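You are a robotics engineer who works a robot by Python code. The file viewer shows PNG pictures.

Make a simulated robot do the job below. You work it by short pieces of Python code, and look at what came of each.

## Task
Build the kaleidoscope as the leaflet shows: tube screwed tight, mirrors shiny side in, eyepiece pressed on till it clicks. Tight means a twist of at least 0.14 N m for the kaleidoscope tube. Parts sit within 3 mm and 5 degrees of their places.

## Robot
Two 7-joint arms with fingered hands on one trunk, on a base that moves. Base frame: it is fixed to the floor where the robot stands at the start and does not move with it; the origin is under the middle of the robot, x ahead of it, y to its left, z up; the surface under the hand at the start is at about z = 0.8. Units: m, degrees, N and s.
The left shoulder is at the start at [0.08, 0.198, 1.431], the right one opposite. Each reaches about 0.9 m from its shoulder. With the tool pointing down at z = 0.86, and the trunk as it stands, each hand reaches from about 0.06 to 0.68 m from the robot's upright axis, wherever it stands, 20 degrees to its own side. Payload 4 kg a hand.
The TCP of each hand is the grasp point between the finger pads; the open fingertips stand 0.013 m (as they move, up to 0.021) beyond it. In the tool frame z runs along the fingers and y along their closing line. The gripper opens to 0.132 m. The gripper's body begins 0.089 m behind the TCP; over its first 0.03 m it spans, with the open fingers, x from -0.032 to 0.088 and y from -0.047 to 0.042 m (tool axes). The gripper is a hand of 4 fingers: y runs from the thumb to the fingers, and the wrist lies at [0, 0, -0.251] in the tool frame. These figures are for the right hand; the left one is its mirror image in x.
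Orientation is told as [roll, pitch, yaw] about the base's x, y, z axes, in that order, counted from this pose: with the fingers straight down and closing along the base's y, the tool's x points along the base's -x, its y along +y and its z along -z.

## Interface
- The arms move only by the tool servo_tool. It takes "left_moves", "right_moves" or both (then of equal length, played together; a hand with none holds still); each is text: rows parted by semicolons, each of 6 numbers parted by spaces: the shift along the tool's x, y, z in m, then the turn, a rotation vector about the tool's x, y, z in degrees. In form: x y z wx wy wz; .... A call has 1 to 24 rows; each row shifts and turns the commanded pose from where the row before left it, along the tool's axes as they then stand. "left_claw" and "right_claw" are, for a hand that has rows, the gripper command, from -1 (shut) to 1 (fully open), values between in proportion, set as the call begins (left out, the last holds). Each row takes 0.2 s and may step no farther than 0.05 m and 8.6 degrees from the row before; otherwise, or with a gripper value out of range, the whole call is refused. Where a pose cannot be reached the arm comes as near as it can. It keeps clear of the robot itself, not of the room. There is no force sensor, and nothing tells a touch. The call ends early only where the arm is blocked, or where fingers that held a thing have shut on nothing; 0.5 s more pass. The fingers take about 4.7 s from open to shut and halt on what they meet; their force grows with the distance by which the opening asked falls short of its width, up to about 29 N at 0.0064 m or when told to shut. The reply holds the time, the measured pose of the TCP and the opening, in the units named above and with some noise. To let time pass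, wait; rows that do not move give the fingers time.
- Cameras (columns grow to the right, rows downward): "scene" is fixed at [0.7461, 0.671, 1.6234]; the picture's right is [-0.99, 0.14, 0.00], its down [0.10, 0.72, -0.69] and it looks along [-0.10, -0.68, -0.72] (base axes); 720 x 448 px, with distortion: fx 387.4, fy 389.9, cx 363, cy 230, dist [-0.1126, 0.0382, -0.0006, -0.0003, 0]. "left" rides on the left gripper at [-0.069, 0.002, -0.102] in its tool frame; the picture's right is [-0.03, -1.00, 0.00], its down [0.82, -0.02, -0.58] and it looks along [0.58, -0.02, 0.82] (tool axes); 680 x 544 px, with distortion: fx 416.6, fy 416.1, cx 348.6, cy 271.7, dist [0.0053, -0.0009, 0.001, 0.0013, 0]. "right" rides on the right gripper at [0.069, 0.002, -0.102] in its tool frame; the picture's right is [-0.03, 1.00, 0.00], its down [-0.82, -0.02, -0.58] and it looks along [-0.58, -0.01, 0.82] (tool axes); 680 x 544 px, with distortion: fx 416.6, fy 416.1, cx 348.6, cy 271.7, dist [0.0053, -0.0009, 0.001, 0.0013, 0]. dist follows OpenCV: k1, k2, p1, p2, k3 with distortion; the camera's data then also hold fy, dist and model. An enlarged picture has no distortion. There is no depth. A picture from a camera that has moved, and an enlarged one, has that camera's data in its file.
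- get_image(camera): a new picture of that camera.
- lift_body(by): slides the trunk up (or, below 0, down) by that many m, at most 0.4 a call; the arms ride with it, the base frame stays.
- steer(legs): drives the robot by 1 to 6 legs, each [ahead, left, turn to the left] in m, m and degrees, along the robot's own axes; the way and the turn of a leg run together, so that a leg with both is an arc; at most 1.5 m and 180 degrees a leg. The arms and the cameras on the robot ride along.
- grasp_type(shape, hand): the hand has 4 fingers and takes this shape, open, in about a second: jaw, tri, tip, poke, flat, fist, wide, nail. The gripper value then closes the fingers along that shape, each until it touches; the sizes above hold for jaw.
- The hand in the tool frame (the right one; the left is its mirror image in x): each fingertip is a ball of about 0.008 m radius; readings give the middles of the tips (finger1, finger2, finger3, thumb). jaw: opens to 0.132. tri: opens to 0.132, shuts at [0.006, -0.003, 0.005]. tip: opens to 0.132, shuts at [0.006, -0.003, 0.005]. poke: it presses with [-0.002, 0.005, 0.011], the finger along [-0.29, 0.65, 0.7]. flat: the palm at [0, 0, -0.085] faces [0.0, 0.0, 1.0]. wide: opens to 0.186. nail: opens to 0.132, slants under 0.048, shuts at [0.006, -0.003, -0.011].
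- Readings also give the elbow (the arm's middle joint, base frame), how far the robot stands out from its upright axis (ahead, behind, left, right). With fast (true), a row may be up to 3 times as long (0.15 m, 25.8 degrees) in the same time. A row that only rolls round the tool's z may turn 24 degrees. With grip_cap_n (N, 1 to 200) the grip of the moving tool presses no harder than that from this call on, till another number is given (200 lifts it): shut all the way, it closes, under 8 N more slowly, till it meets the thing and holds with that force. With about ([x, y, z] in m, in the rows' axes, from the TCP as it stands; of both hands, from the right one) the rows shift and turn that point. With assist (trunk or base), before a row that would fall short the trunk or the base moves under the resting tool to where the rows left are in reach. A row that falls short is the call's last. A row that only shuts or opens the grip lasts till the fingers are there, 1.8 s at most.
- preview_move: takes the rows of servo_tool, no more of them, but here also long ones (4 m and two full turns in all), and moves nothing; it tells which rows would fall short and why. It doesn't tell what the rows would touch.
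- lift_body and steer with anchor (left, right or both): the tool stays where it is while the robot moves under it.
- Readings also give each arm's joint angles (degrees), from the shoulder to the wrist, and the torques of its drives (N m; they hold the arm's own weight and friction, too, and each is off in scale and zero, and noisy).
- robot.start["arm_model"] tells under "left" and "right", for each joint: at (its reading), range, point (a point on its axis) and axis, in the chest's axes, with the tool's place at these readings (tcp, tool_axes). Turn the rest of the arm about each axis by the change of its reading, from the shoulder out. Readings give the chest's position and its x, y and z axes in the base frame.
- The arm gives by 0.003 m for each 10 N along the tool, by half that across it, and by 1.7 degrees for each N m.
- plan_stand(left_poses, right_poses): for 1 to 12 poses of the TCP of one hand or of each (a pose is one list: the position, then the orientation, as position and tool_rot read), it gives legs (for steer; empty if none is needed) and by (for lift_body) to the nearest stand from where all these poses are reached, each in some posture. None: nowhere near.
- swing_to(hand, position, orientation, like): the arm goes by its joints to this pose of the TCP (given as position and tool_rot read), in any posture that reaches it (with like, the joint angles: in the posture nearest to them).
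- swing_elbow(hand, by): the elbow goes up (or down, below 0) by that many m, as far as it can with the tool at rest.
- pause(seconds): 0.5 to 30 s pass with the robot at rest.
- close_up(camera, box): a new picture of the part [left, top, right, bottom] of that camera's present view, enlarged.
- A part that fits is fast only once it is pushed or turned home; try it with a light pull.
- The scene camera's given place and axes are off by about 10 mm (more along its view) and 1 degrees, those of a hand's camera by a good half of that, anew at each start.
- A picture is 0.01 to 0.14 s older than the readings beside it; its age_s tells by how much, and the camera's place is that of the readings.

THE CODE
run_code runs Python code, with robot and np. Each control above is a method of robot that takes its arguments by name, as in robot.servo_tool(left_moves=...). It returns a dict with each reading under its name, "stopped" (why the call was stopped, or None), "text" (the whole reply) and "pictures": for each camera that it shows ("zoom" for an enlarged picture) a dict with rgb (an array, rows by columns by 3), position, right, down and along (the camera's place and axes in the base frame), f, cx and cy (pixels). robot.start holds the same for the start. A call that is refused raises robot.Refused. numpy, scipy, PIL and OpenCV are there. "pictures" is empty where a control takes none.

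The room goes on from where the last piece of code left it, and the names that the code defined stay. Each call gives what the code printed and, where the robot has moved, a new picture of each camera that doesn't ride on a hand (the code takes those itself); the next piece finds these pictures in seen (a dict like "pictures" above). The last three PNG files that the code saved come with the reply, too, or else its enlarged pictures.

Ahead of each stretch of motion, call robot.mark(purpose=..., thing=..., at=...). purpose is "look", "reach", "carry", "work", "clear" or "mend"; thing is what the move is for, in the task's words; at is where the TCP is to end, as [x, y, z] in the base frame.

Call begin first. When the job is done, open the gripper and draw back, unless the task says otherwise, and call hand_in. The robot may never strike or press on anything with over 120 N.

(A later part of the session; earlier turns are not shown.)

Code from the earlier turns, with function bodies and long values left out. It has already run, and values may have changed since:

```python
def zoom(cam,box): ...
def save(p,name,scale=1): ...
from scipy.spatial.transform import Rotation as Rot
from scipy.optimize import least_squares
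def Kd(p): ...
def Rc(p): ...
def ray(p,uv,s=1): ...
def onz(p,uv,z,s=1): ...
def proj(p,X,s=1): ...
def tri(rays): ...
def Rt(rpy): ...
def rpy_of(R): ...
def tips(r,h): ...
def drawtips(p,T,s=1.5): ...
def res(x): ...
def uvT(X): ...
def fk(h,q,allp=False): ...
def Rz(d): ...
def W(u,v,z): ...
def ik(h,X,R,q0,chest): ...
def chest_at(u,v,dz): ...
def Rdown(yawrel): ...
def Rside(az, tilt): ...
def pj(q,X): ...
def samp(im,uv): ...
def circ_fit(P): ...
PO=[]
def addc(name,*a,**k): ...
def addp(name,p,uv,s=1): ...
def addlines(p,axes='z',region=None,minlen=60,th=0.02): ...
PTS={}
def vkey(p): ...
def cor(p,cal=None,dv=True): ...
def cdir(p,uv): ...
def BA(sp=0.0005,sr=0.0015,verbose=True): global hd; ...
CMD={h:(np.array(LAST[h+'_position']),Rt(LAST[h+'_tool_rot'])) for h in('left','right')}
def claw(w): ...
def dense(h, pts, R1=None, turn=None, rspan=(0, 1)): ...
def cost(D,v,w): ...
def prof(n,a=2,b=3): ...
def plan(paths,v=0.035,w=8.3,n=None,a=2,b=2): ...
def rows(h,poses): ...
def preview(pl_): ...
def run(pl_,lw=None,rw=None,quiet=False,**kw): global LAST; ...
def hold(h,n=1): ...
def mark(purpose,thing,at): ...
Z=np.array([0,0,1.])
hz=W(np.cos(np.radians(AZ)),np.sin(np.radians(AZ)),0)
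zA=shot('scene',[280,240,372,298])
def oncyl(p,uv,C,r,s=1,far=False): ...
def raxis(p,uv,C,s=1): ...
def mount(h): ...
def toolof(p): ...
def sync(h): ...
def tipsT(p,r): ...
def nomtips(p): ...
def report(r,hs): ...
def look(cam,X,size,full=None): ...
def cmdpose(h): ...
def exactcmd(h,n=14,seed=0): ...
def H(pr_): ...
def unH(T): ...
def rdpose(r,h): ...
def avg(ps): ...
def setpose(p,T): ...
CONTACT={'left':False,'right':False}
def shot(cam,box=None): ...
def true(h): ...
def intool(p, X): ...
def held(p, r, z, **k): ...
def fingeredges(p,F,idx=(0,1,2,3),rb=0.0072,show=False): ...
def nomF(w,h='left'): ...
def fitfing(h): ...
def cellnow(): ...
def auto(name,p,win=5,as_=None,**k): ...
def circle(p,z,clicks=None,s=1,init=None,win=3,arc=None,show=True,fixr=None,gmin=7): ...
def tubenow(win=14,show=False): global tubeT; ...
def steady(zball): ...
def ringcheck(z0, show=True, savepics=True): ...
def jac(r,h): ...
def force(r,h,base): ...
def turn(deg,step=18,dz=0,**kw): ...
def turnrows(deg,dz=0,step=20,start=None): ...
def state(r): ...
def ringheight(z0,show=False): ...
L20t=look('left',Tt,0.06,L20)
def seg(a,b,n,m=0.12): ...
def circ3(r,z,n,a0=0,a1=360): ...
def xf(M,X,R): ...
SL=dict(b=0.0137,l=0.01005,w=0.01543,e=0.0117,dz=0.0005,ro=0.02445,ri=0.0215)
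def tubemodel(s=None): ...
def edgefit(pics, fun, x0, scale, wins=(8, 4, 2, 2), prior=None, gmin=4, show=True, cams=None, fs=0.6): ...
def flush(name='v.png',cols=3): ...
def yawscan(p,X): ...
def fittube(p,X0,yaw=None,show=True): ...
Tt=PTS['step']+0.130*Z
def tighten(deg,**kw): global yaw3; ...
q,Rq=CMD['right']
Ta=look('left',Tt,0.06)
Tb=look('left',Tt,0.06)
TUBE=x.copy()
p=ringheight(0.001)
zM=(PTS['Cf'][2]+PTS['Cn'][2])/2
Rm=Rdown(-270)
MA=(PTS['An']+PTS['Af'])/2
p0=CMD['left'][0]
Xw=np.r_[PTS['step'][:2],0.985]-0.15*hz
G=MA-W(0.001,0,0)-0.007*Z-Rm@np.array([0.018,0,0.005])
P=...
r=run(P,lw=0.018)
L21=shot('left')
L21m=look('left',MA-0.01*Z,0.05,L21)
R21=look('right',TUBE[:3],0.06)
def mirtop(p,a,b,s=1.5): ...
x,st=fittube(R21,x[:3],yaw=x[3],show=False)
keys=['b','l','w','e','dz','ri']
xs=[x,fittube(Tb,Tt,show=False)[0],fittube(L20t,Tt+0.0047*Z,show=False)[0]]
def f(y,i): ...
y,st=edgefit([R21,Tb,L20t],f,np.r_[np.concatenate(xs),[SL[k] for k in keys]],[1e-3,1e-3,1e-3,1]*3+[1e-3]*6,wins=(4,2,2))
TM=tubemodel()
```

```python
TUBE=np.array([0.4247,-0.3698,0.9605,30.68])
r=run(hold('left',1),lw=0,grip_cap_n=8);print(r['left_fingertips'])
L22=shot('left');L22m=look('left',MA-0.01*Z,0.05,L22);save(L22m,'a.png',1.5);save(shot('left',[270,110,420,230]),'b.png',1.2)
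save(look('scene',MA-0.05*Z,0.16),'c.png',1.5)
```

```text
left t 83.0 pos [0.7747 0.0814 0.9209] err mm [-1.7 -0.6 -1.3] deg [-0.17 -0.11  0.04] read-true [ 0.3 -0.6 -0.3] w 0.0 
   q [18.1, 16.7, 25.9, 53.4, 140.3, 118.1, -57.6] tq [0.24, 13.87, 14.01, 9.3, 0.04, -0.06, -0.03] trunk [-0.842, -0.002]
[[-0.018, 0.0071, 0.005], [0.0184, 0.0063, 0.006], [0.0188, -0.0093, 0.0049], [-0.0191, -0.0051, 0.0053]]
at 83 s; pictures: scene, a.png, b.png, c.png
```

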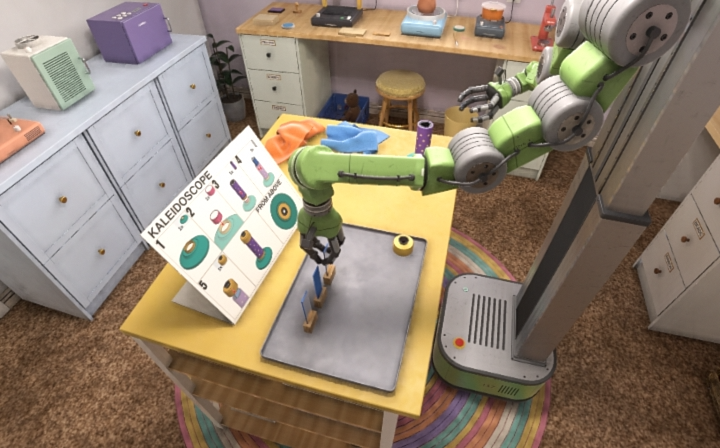

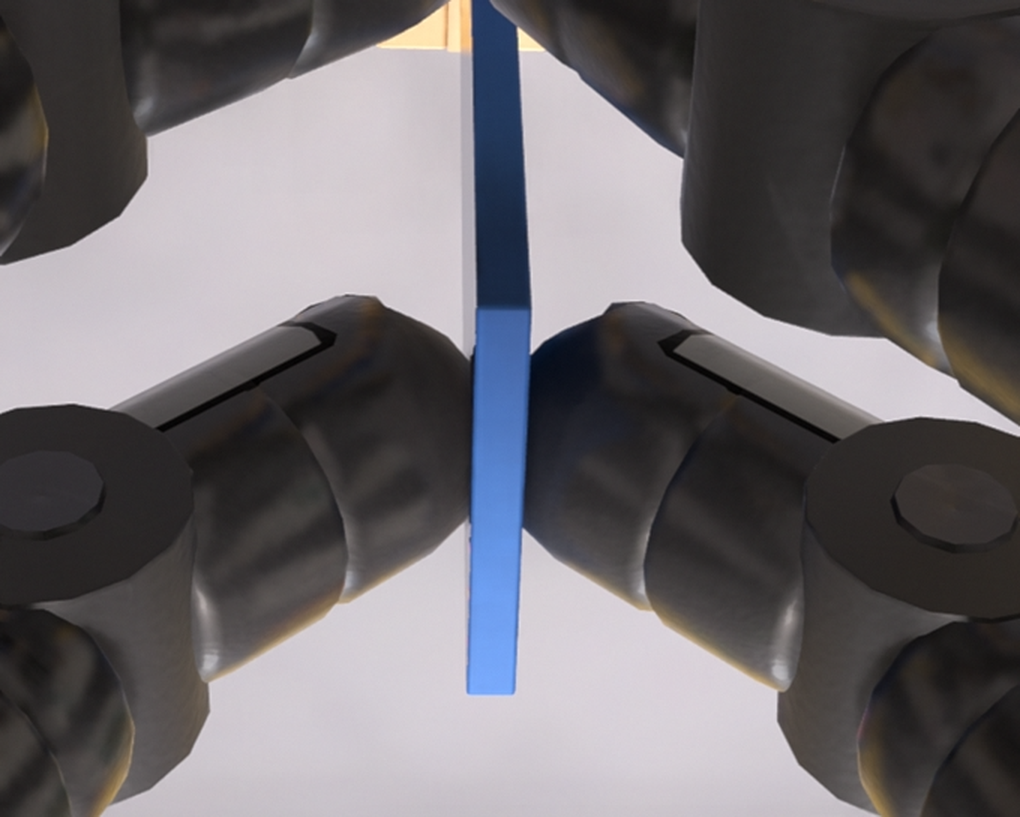

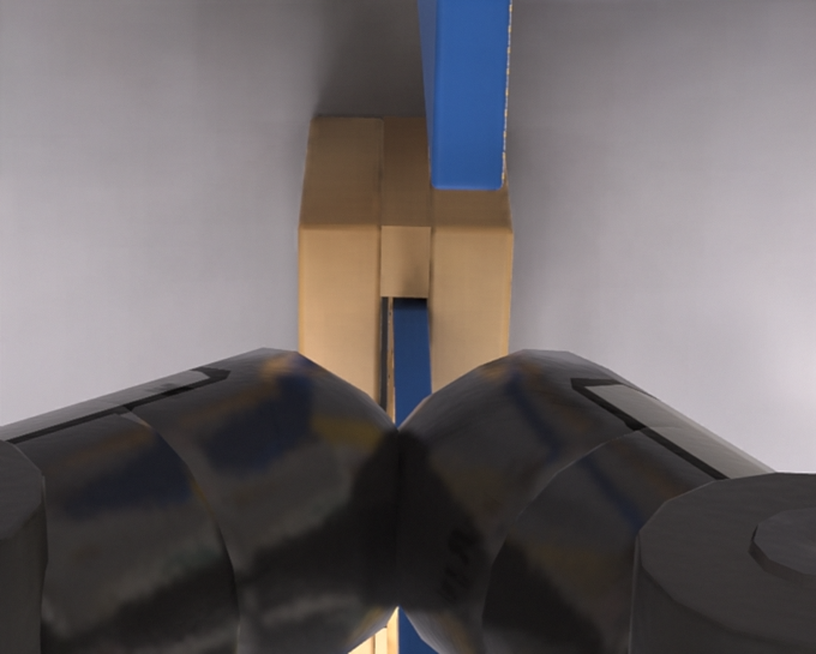

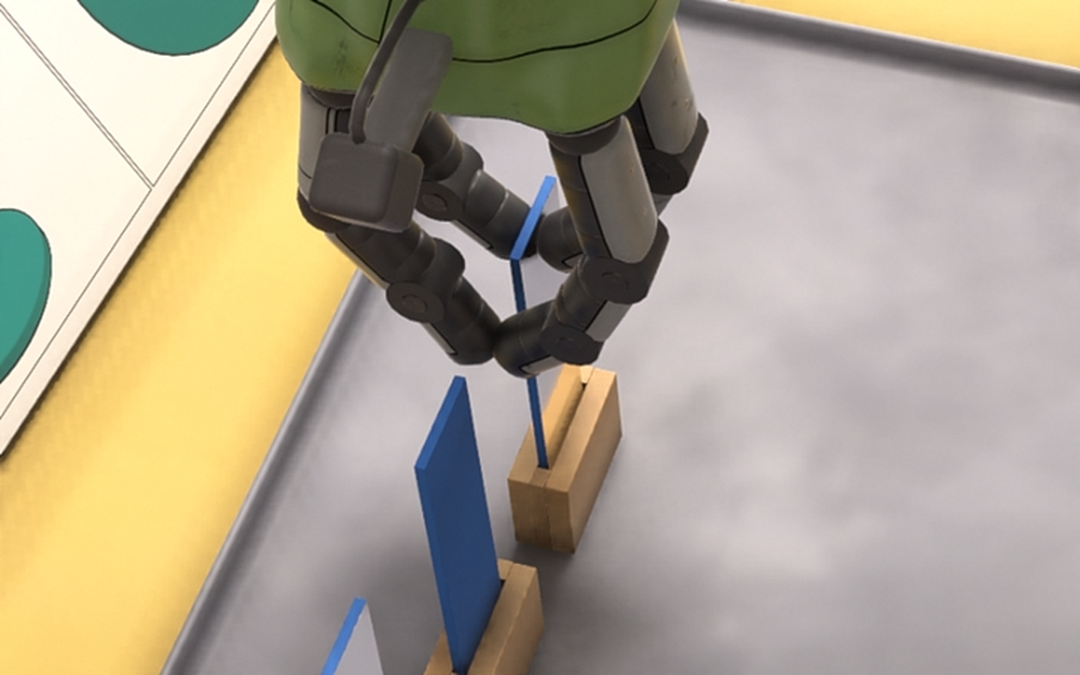

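```python
p,R=CMD['left']
mark('carry','first mirror',TUBE[:3]+0.015*Z)
r=run(plan({'left':dense('left',[p+0.048*Z+W(0.0003,0,0)])},v=0.014,a=2,b=1));print(r['left_fingertips'])
L23=shot('left');L23m=look('left',MA+0.038*Z,0.05,L23);save(L23m,'a.png',1.2);L23b=shot('left',[285,100,405,196]);save(L23b,'b.png',1.5)
S23=look('scene',MA-0.02*Z,0.14);save(S23,'c.png',1.6)
```

```text
left t 84.5 pos [0.7762 0.0823 0.9702] err mm [-0.5  0.4 -0.1] deg [-0.18 -0.09  0.06] read-true [ 0.4 -0.4  0.6] w 0.0 
   q [18.2, 14.8, 33.2, 54.9, 133.9, 128.8, -64.0] tq [0.1, 13.68, 15.17, 9.22, -0.04, -0.05, -0.08] trunk [-0.842, -0.002]
[[-0.018, 0.0071, 0.005], [0.0184, 0.0063, 0.006], [0.0188, -0.0093, 0.0049], [-0.0191, -0.0051, 0.0053]]
at 85 s; pictures: scene, a.png, b.png, c.png
```

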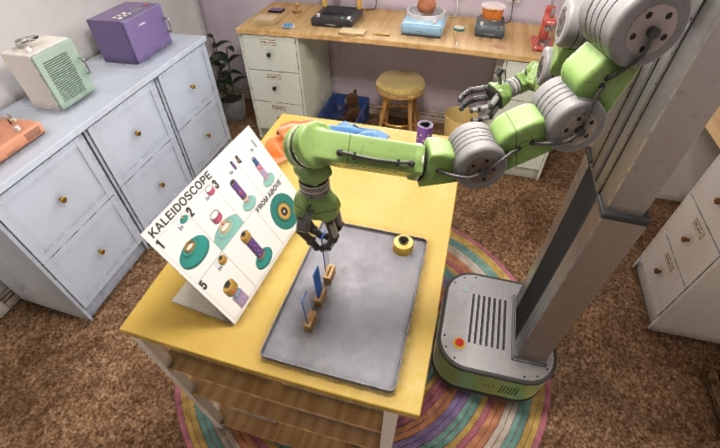

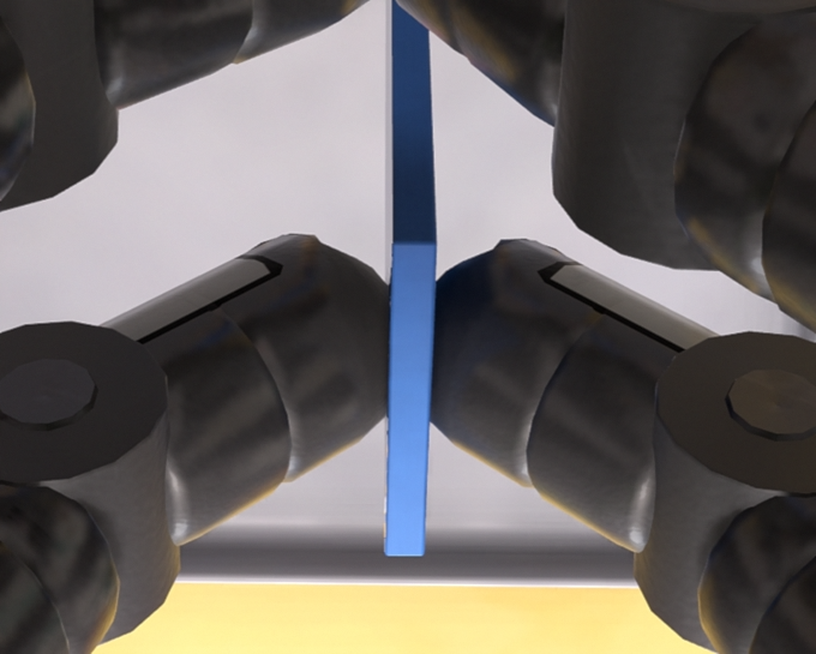

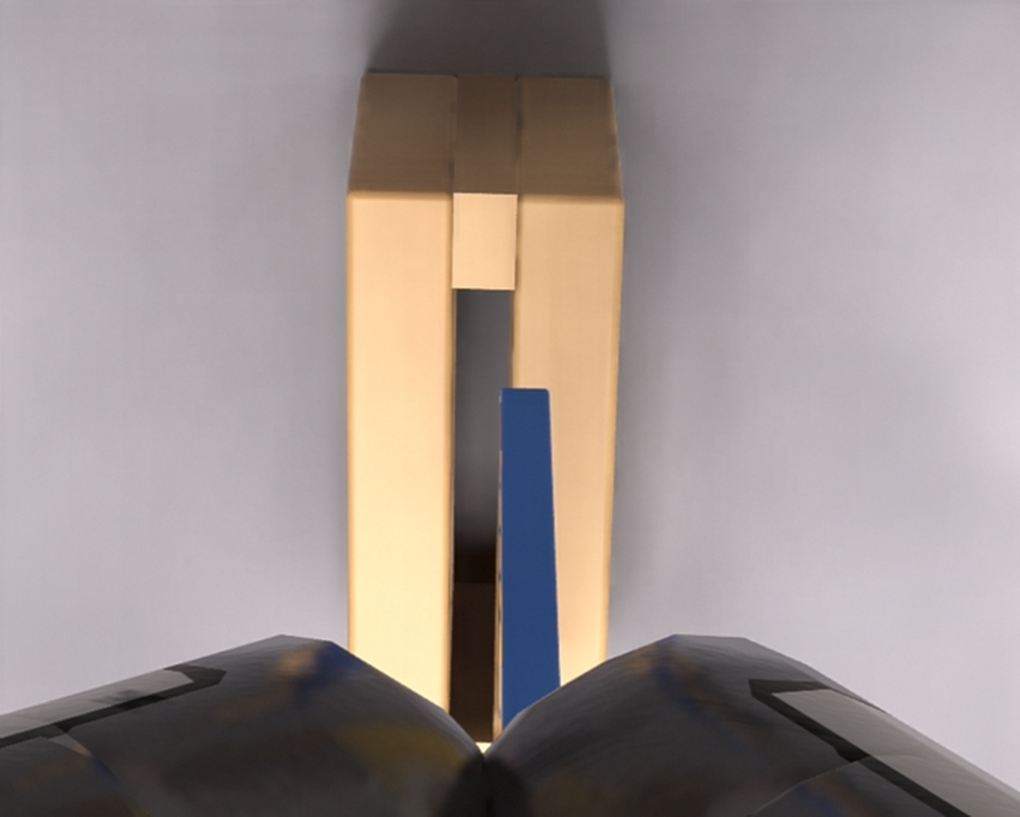

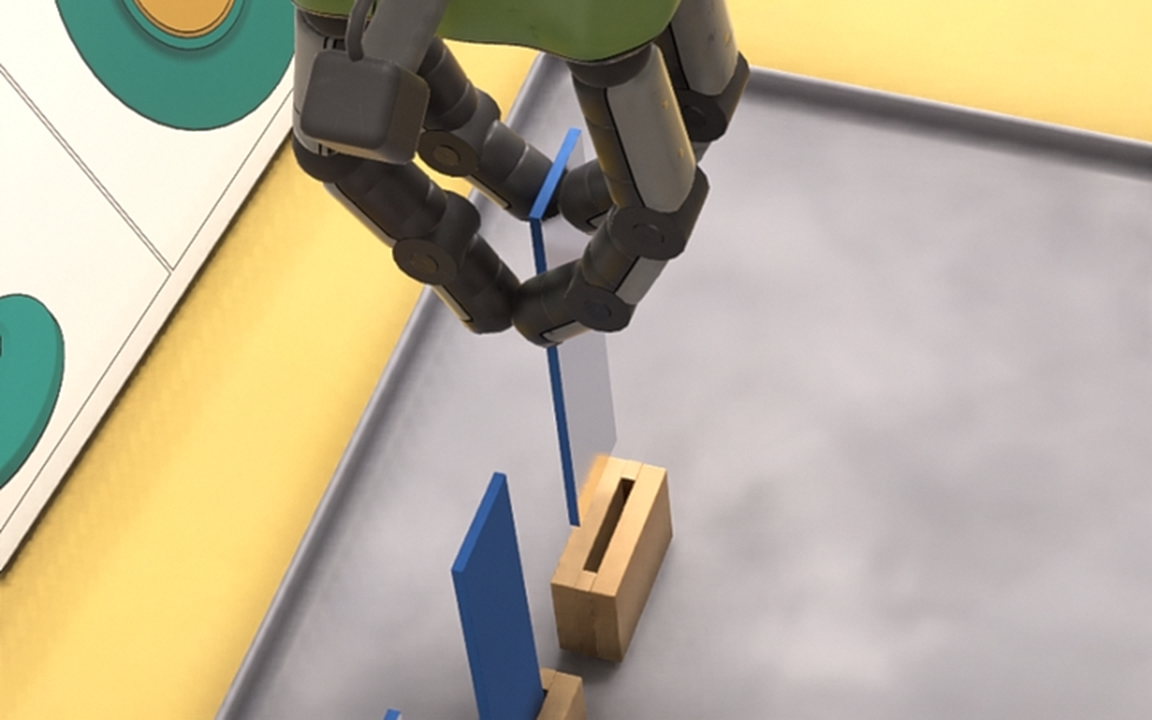

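```python
ML=0.12;MW=0.015;MT=0.0015
def mpose(x,R):
    return x[:3],R@Rot.from_rotvec(np.radians(x[3:6])).as_matrix()
def fitpts(obs,X0,R,L=None,cams=None):
    def res(x):
        X,Rr=mpose(x,R);l=L or x[6];r=[]
        for i,(p,uv,s,k) in enumerate(obs):
            P=X+Rr@np.array([MW*(-1 if k[1]=='n' else 1),0,-l if k[0]=='t' else 0]);r+=list((pj(cams[i] if cams else cor(p),P)+.5)-(np.array(uv)+.5)/s)
        return np.r_[r,x[3:6]*0.1,(x[6]-ML)*10]
    f=least_squares(res,np.r_[X0,0,0,0,ML],x_scale=[1e-3]*3+[1]*3+[1e-3]);return f.x,f.fun
Rn=toolof(L23)[1]
obs=[(L23m,(414.5,243),1.2,'tn'),(L23m,(404.5,555),1.2,'tf'),(L23b,(525,389),1.5,'bn'),(S23,(534.5,219),1.6,'tn'),(S23,(575,129),1.6,'tf'),(S23,(574,524),1.6,'bn')]
x,res=fitpts(obs,MA-0.07*Z,Rn);print(x,res.round(1),intool(L23,x[:3]))
x2,res=fitpts(obs[:3],MA-0.07*Z,Rn,L=x[6]);print(x2,res.round(1),intool(L23,x2[:3]))
```

```text
[ 0.7713  0.0674  0.8571 -0.125  -0.5379  0.0011  0.1163] [ 0.4 -0.7  0.5  1.   0.1 -0.3  1.7  0.2  2.3  0.7  0.5 -0.9 -0.  -0.1  0.  -0. ] [ 0.0154 -0.0007  0.1131]
[ 0.7712  0.0672  0.8567 -0.1181 -0.6483  0.0444  0.12  ] [-0.  -0.   0.   0.   0.   0.  -0.  -0.1  0.   0. ] [ 0.0156 -0.0007  0.1135]
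at 85 s; pictures: none, as the robot has not moved
```

```python
ML=0.116
def slotpose(ang,blue,h=0.0,tube=None):
    # ang: 0,120,240 (slot); blue: +1 if the mirror's blue back is on its +y side
    t=TUBE if tube is None else tube;n=Rz(t[3]+ang)@np.array([1.,0,0]);y=n*blue;z=-Z
    return t[:3]+n*(SL['b']+SL['l'])/2+(h-SL['dz'])*Z,np.array([np.cross(y,z),y,z]).T
def inhand(p,X,R): return H((intool(p,X),toolof(p)[1].T@R))
MH=inhand(L23,*mpose(x,Rn))
def carry(ang,blue,h=0.004,go=True):
    Xh,Rh=unH(H(slotpose(ang,blue,h))@np.linalg.inv(MH));p0=CMD['left'][0]
    P=plan({'left':dense('left',[np.r_[(0.75*p0+0.25*Xh)[:2],Xh[2]-0.02],np.r_[(0.25*p0+0.75*Xh)[:2],Xh[2]+0.018],Xh+0.016*Z,Xh],Rh,rspan=(0.05,0.9))},v=0.038,a=3,b=4)
    print(Xh,rpy_of(Rh));print(np.array([np.r_[uvT(p-Xh),p[2]-Xh[2]] for p,R in P['left']])[-7:])
    t=robot.preview_move(left_moves=rows('left',P['left']))['text'];print(len(P['left']),t[:60]);assert 'every row' in t
    if go: return run(P)
SLOT=(240,-1)
r=carry(*SLOT);print(r['left_fingertips'])
def mirshots():
    f=shot('left');X,R=unH(H(toolof(f))@MH);top=X-ML*R[:,2]
    return dict(X=X,R=R,Lt=look('left',top-0.008*Z,0.045,f),Lb=look('left',TUBE[:3]+0.002*Z,0.055,f),Rb=look('right',TUBE[:3]+0.008*Z,0.06),S=look('scene',TUBE[:3]+0.06*Z,0.1))
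M=mirshots();save(M['Lb'],'a.png',1.5);save(M['Rb'],'b.png',1.5);save(M['S'],'c.png',1.6)
```

```text
[ 0.4413 -0.3805  1.077 ] [-0.125   0.5379  0.6805]
[[0.0321 0.1358 0.0146]
 [0.0238 0.1005 0.0166]
 [0.0154 0.0652 0.0169]
 [0.0088 0.037  0.0154]
 [0.0038 0.0161 0.0119]
 [0.0008 0.0032 0.0062]
 [0.     0.     0.    ]]
20 every row is in reach
left fingertips at the last pose, as n
left t 89.6 pos [ 0.4428 -0.3807  1.0771] err mm [ 1.6 -0.2  0.1] deg [ 0.03 -0.09  0.33] read-true [0.7 0.3 0.3] w 0.0 
   q [-49.0, 19.2, 56.1, 32.4, 128.4, 137.4, -69.1] tq [0.61, 15.54, 14.87, 8.55, 0.13, -0.11, -0.06] trunk [-0.842, -0.002]
[[-0.018, 0.0071, 0.005], [0.0184, 0.0063, 0.006], [0.0188, -0.0093, 0.0049], [-0.0193, -0.0059, 0.0045]]
at 90 s; pictures: scene, a.png, b.png, c.png
```

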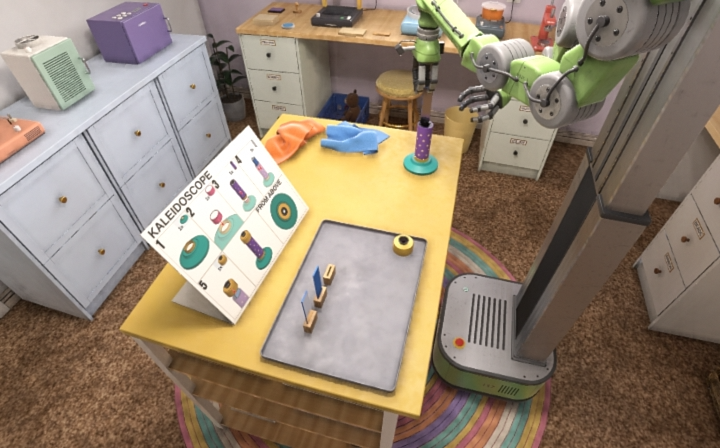

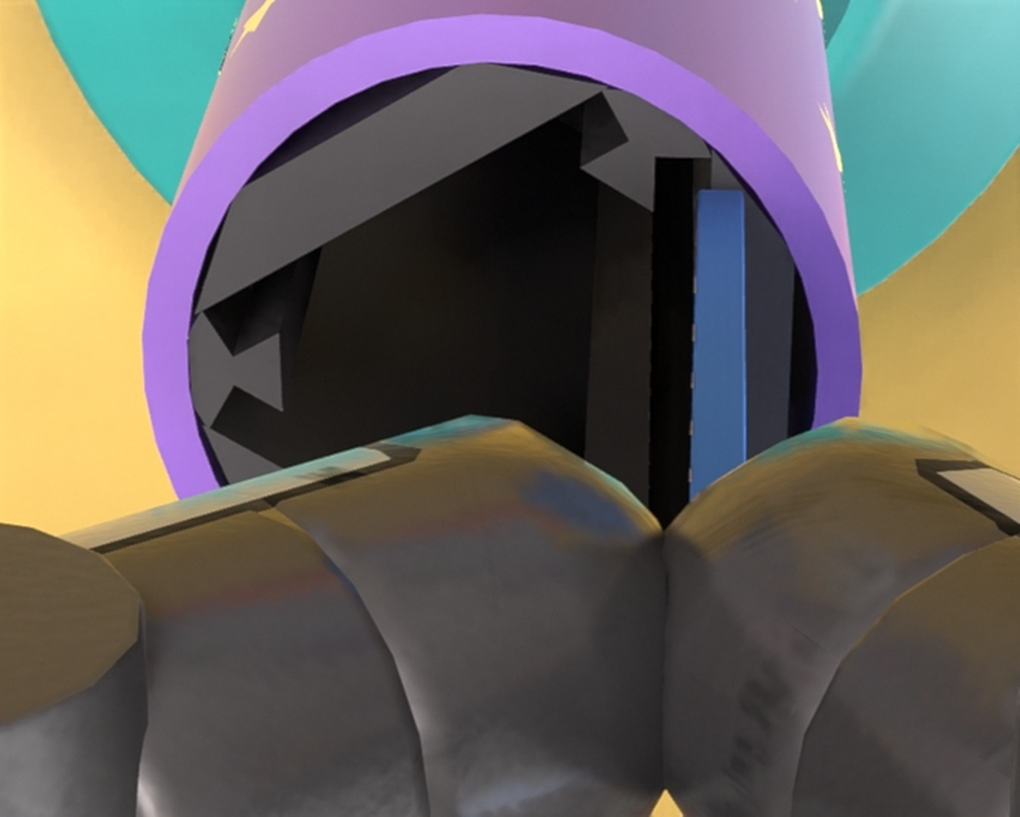

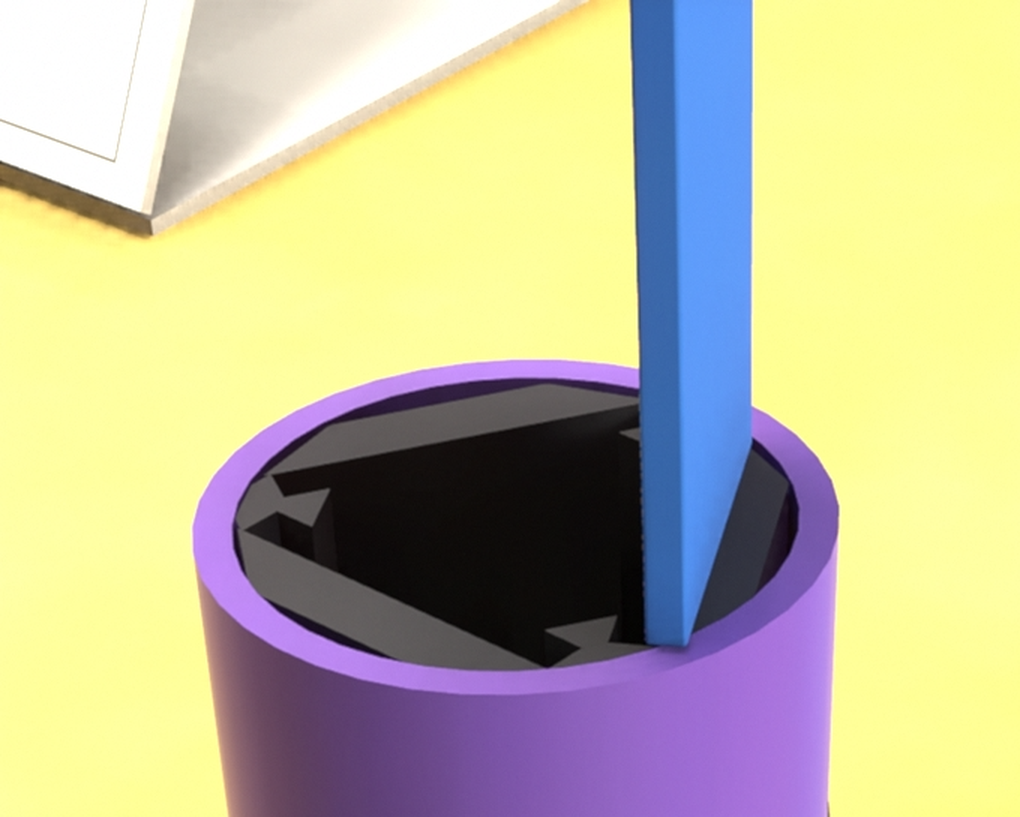

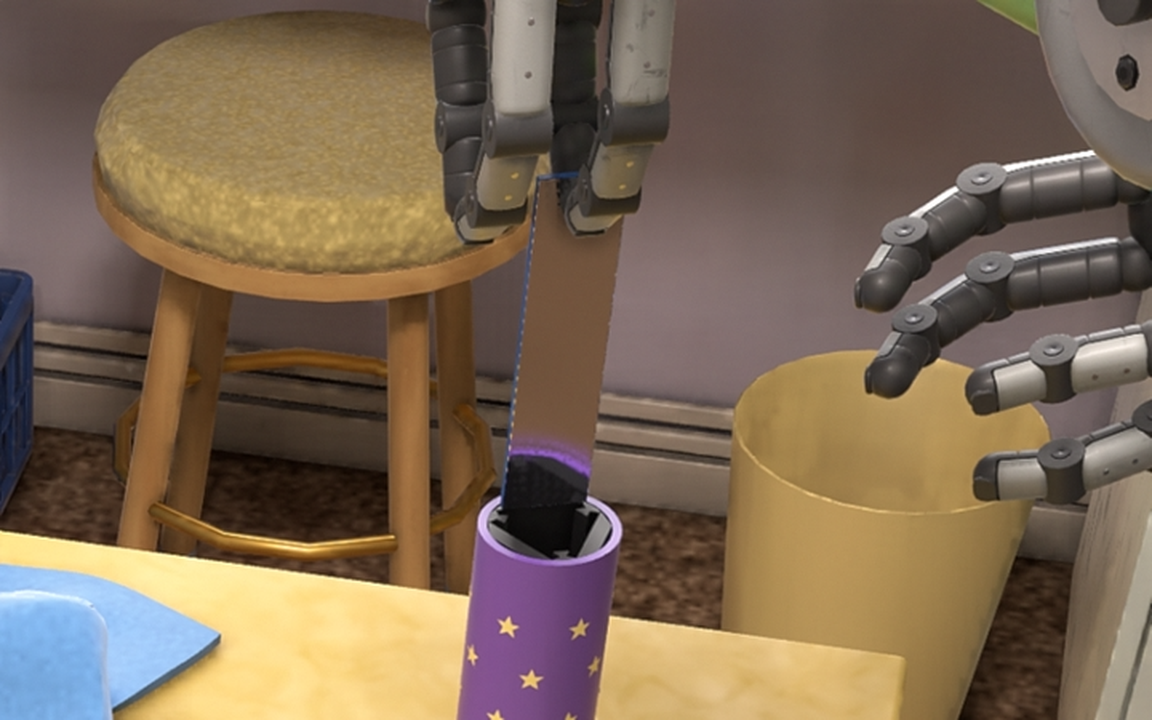

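```python
def boxedges(X,R,campos,zr=(0,1)):
    c=R.T@(campos-X);sx=np.sign(c[0]) if abs(c[0])>MW else 0;sy=np.sign(c[1]) if abs(c[1])>MT else 0
    edgeon=abs(c[1])<0.04*np.linalg.norm(c);top=c[2]<-ML;E=[]
    for a in(-1,1):
        for b in(-1,1):
            if a==sx or (b==sy and not edgeon): E.append(seg((a*MW,b*MT,-ML*zr[0]),(a*MW,b*MT,-ML*zr[1]),14,.03))
        if zr[0]==0:
            if a==sx: E.append(seg((a*MW,-MT,0),(a*MW,MT,0),6,.22))
            if a==sy and not edgeon: E.append(seg((-MW,a*MT,0),(MW,a*MT,0),12,.05))
        if zr[1]==1 and top:
            E.append(seg((a*MW,-MT,-ML),(a*MW,MT,-ML),5,.22));E.append(seg((-MW,a*MT,-ML),(MW,a*MT,-ML),10,.05))
    return np.vstack(E)
def shifted(p,d):
    q=cor(p);q['position']=q['position']+d;return q
def regtube(p,show=False,model=None):
    model=TM if model is None else model
    sc=p['cam']=='scene';q=cor(p);v=TUBE[:3]-q['position'];v/=np.linalg.norm(v)
    x,st=edgefit([p],lambda x,i:xf(model,x,Rz(TUBE[3])),TUBE[:3],[1e-3]*3,wins=(8,4,4) if sc else (16,10,6,3,2),show=show,prior=lambda y:[(y-TUBE[:3])@v*(3e4 if sc else 1e3)])
    return TUBE[:3]-x,st
def fitmirror(M,slot,clicks=None,wins=(14,8,4,2,2),use=('Lt','Lb','Rb','S')):
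    D={}
    for k in('Lb','Rb','S'):
        D[k],st=regtube(M[k]);print(k,'shift',(D[k]*1e3).round(2),st,end='; ')
    D['Lt']=D['Lb'];X,R=M['X']+D['Lb'],M['R']
    if clicks:
        x,res=fitpts([(M[k],uv,s,t) for k,uv,s,t in clicks],X,R,L=ML,cams=[shifted(M[c[0]],D[c[0]]) for c in clicks]);X,R=mpose(x,R)
    cams=[shifted(M[k],D[k]) for k in use];zr=dict(Lt=(.75,1),Lb=(0,.25),Rb=(0,.3),S=(0,.85));E=[boxedges(X,R,q['position'],zr[k]) for k,q in zip(use,cams)]
    x,st=edgefit([M[k] for k in use],lambda x,i:xf(E[i],*mpose(x,R)),np.r_[X,0,0,0],[1e-3]*3+[1]*3,wins=wins,cams=cams,gmin=7)
    X,R=mpose(x,R);Xs,Rs_=slotpose(*slot)
    print('\n',st,'mirror in slot frame mm (x,y,z down)',(Rs_.T@(X-Xs)*1e3).round(2),'deg',np.degrees(Rot.from_matrix(Rs_.T@R).as_rotvec()).round(2))
    mh=inhand(M['Lb'],X-D['Lb'],R);print('in hand',mh[:3,3],np.degrees(Rot.from_matrix(mh[:3,:3]).as_rotvec()).round(2));flush(cols=2);return X,R,mh
Xm,Rmi,mh=fitmirror(M,SLOT)
```

```text
Lb shift [-1.3  -0.63  0.26] [(124, 216)]; Rb shift [-0.1  -0.22  0.21] [(179, 216)]; S shift [-0.46  0.25 -0.16] [(192, 216)]; 
 [(39, 58), (15, 34), (26, 60), (25, 60)] mirror in slot frame mm (x,y,z down) [ 0.2  -2.18 -4.33] deg [ 0.77 -0.33  0.1 ]
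in hand [ 0.0154 -0.0021  0.1131] [ 0.66 -0.81  0.32]
at 90 s; pictures: v.png
```

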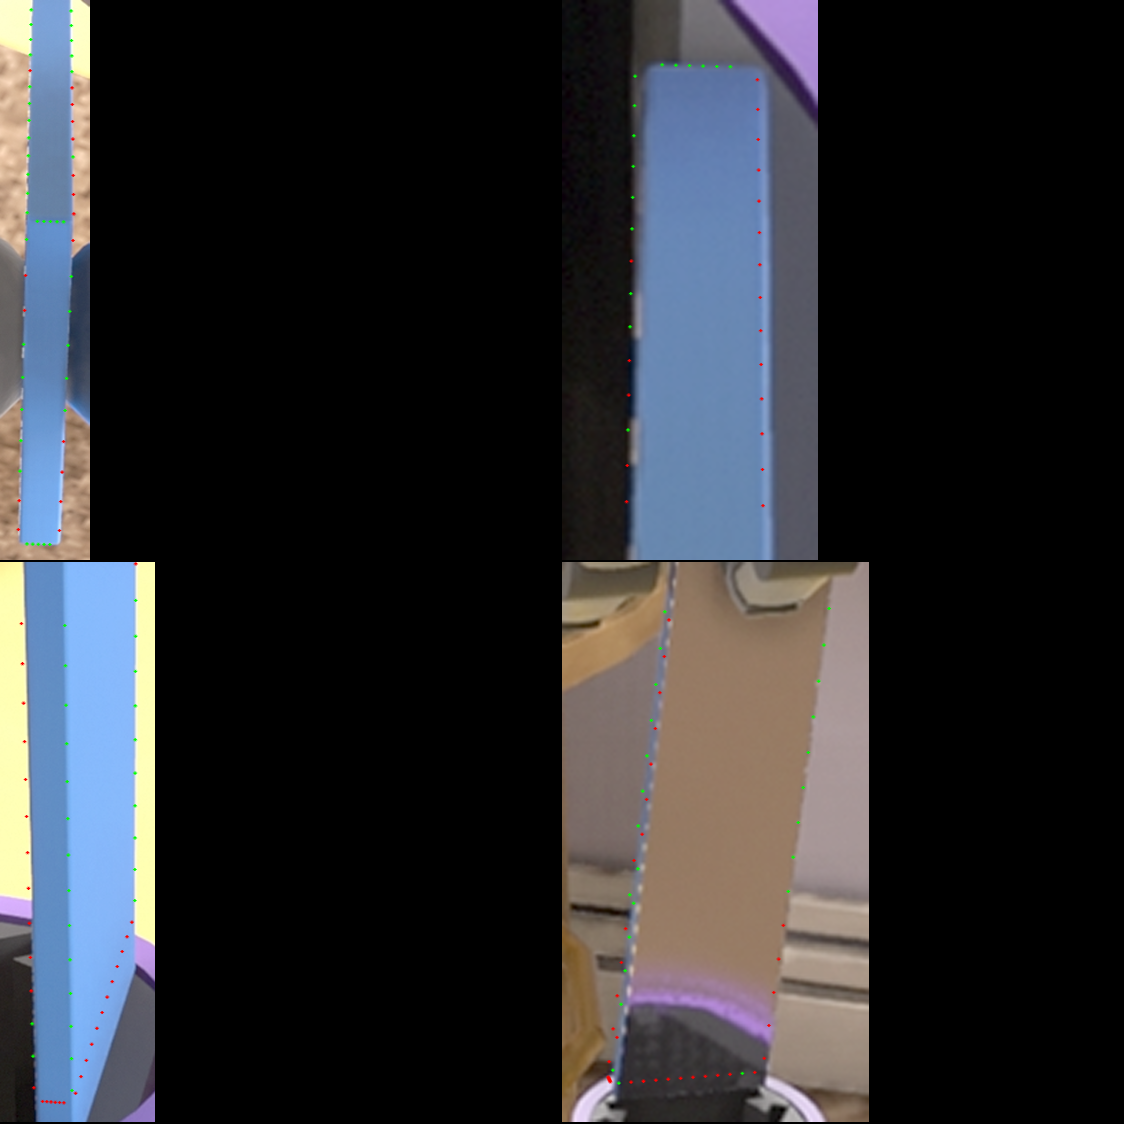

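```python
D={k:regtube(M[k])[0] for k in('Lb','Rb')};D['Lt']=D['Lb']
ql=shifted(M['Lt'],D['Lt']);tn=pj(ql,Xm+Rmi@np.array([-MW,0,-ML]));tf=pj(ql,Xm+Rmi@np.array([MW,0,-ML]))
cl=[('Lt',tn,1,'tn'),('Lt',tf,1,'tf'),('Lb',(720.5,190),1.5,'bn'),('Rb',(667,644.5),1.5,'bf')]
x,res=fitpts([(M[k],uv,s,t) for k,uv,s,t in cl],Xm,Rmi,cams=[shifted(M[c[0]],D[c[0]]) for c in cl]);print(x,res.round(1))
ML=float(x[6])
Xm,Rmi,mh=fitmirror(M,SLOT,clicks=cl,wins=(4,2,2))
```

```text
[ 0.4234 -0.3843  0.9608  0.1835  0.3659 -0.1596  0.119 ] [-0.5  0.   0.6 -0.   0.7 -0.1 -0.8 -0.   0.   0.  -0.   0. ]
Lb shift [-1.3  -0.63  0.26] [(124, 216)]; Rb shift [-0.1  -0.22  0.21] [(179, 216)]; S shift [-0.46  0.25 -0.16] [(192, 216)]; 
 [(42, 58), (24, 34), (41, 60), (36, 60)] mirror in slot frame mm (x,y,z down) [ 1.52 -2.54 -0.49] deg [ 0.9  -0.03 -0.08]
in hand [ 0.0167 -0.0025  0.1169] [ 0.8  -0.51  0.15]
at 90 s; pictures: v.png
```

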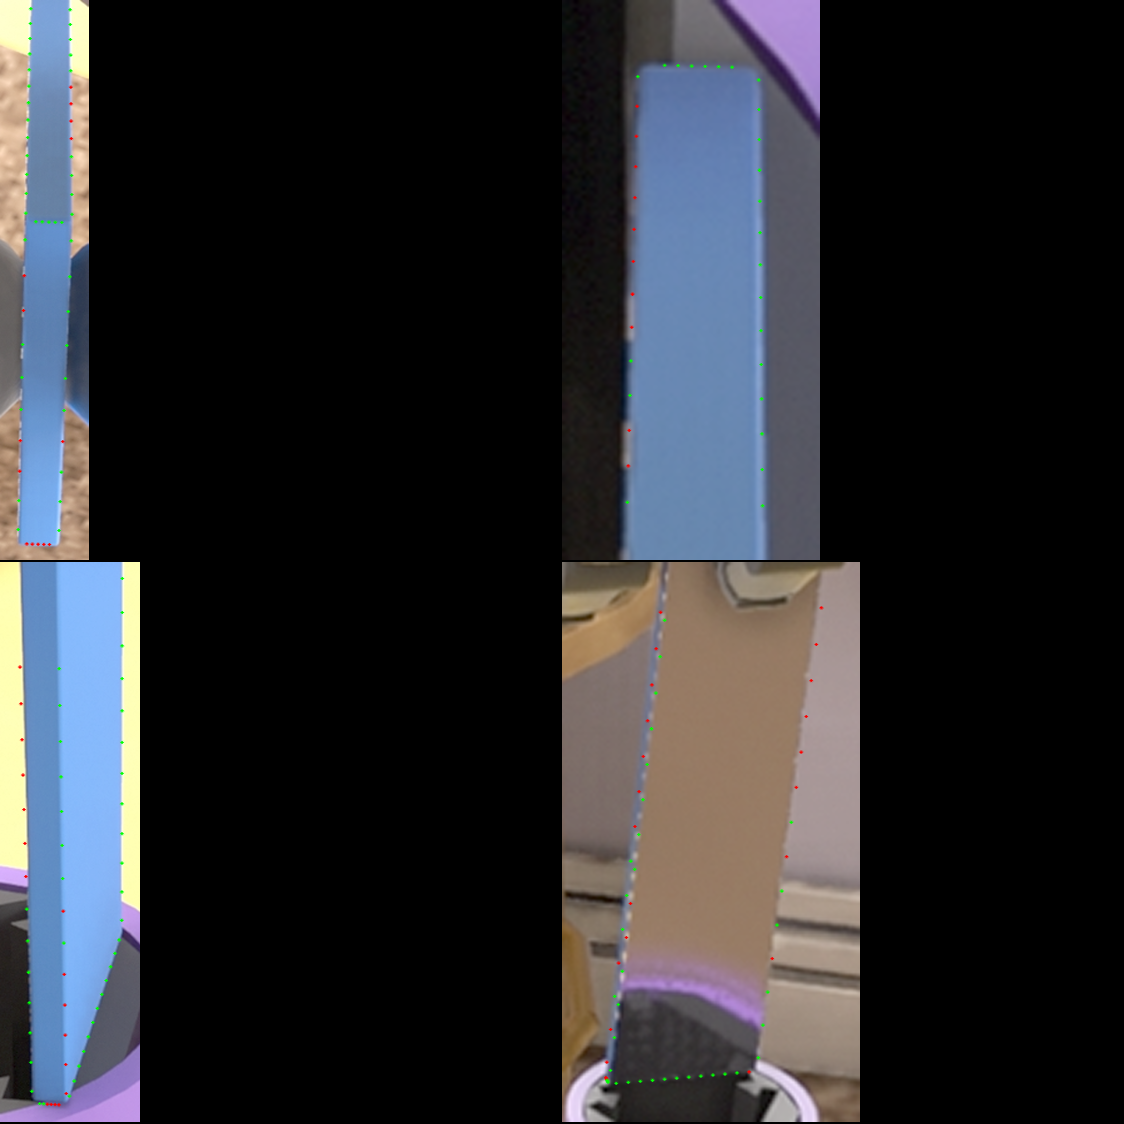

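```python
ML=0.1195
Xs,Rs_=slotpose(*SLOT);p,R=CMD['left']
r=run({'left':[(p+0.0013*Z,R),(p+0.0016*Z+Rs_@np.array([-0.0014,0.0018,0]),R)]});print(r['left_fingertips'])
MH=mh
M=mirshots();save(M['Lb'],'a.png',1.5);save(M['Rb'],'b.png',1.5)
Xm,Rmi,mh=fitmirror(M,SLOT)
```

```text
left t 90.3 pos [ 0.4434 -0.3785  1.079 ] err mm [0.8 0.2 0.4] deg [ 0.03 -0.1   0.3 ] read-true [0.2 0.1 0.3] w 0.0 
   q [-48.8, 18.7, 56.8, 32.4, 128.1, 137.8, -69.5] tq [0.63, 15.3, 15.78, 9.48, 0.18, -0.12, -0.07] trunk [-0.842, -0.002]
[[-0.018, 0.0071, 0.005], [0.0184, 0.0063, 0.006], [0.0188, -0.0093, 0.0049], [-0.0193, -0.0059, 0.0045]]
Lb shift [-0.67 -0.9  -0.21] [(120, 216)]; Rb shift [-0.12 -0.22  0.2 ] [(188, 216)]; S shift [-0.44  0.24 -0.16] [(193, 216)]; 
 [(50, 58), (22, 34), (38, 60), (44, 60)] mirror in slot frame mm (x,y,z down) [-0.3  -0.26 -1.72] deg [ 0.65  0.13 -0.3 ]
in hand [ 0.0164 -0.002   0.117 ] [ 0.54 -0.34 -0.1 ]
at 90 s; pictures: scene, a.png, b.png, v.png
```

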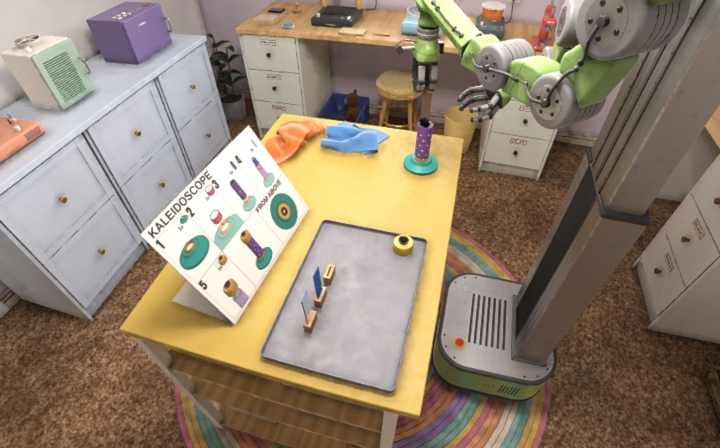

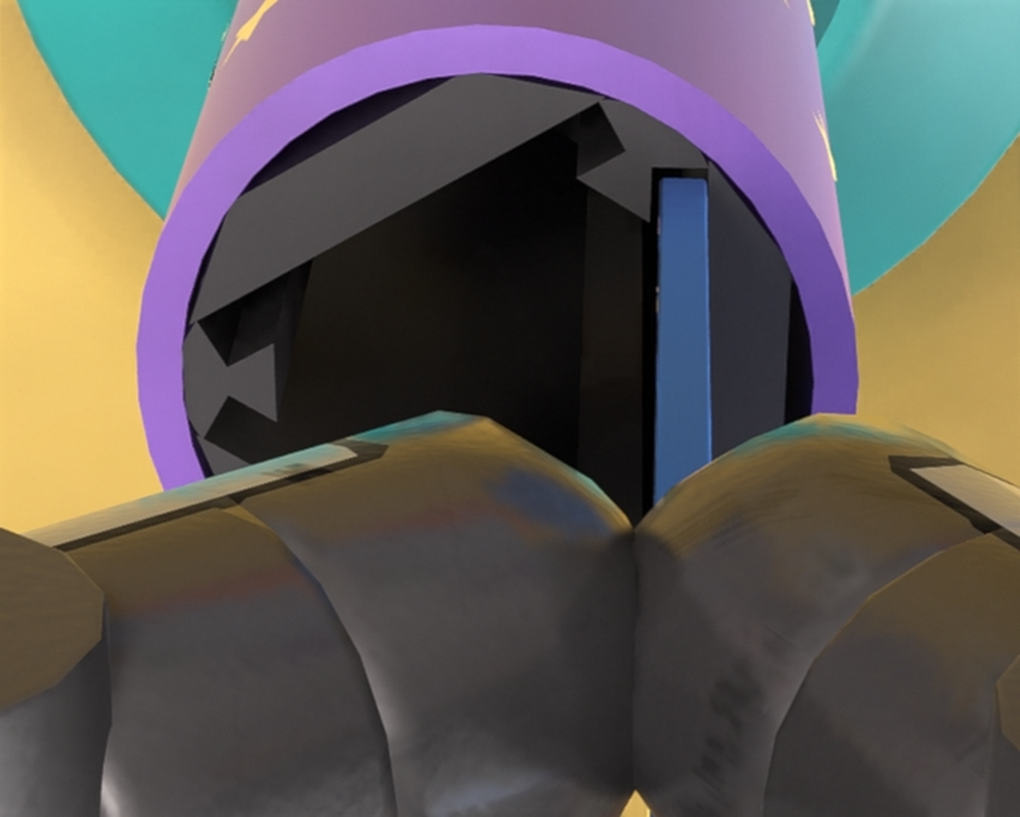

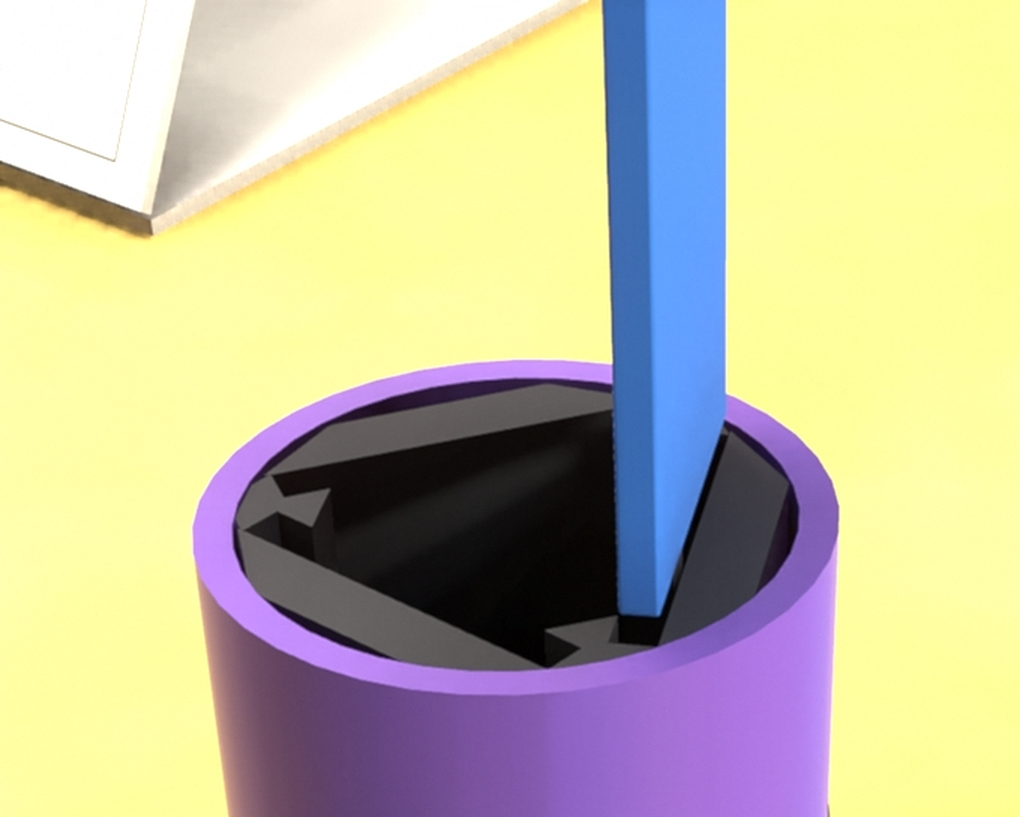

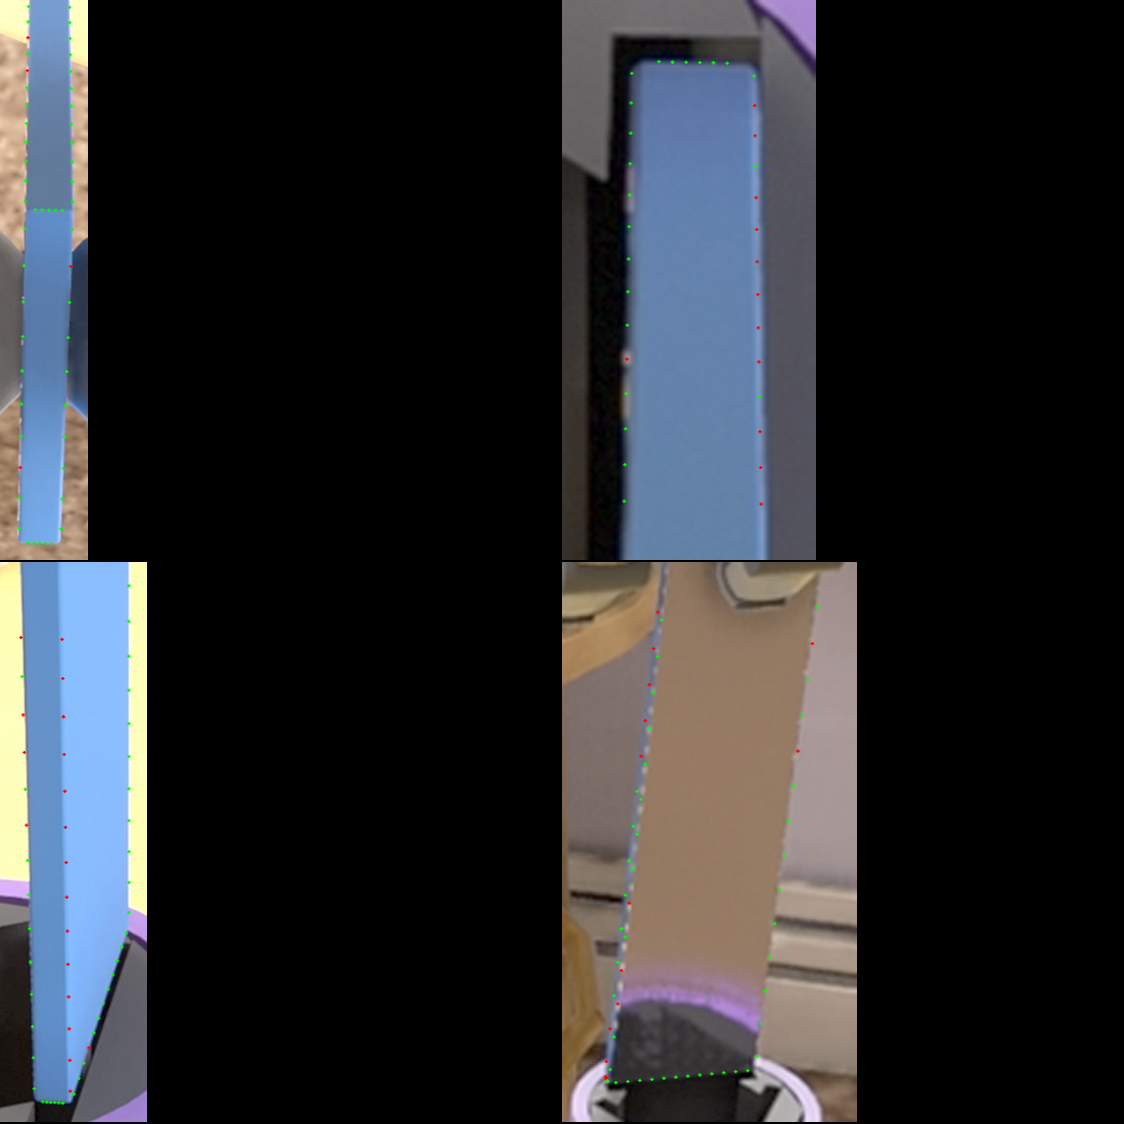

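```python
def enter(gain=0.95,depth=0.003):
    global MH,M,Xm,Rmi,mh
    Xs,Rs_=slotpose(*SLOT);p,R=CMD['left'];e=Xs-Xm;h=-e[2];lat=np.r_[e[:2],0]*gain
    zs=[max(h-0.0015,0)*.6,max(h-0.0007,0),h+depth*.4,h+depth]
    r=run({'left':[(p+lat-z*Z,R) for z in zs]});print(r['left_fingertips']);MH=mh
    M=mirshots();save(M['Lb'],'a.png',1.5);save(M['Rb'],'b.png',1.5)
    Xm,Rmi,mh=fitmirror(M,SLOT,wins=(6,3,2))
enter()
```

```text
left t 91.7 pos [ 0.442  -0.3779  1.0732] err mm [-0.3  0.6 -0.6] deg [ 0.06 -0.05  0.33] read-true [0.8 0.1 0.4] w 0.0 
   q [-48.9, 18.5, 56.2, 32.9, 128.6, 137.2, -68.9] tq [-0.56, 15.05, 15.4, 9.53, 0.19, -0.15, 0.01] trunk [-0.842, -0.002]
[[-0.018, 0.0071, 0.005], [0.0184, 0.0063, 0.006], [0.0188, -0.0093, 0.0049], [-0.0193, -0.0059, 0.0045]]
Lb shift [-0.25 -1.27  0.93] [(117, 216)]; Rb shift [ 0.05 -0.31  0.15] [(188, 216)]; S shift [-0.45  0.27 -0.2 ] [(175, 216)]; 
 [(49, 58), (19, 34), (18, 60), (45, 60)] mirror in slot frame mm (x,y,z down) [ 0.47 -0.14  2.56] deg [ 0.67  0.2  -0.21]
in hand [ 0.0165 -0.0021  0.117 ] [ 0.58 -0.3   0.01]
at 92 s; pictures: scene, a.png, b.png, v.png
```

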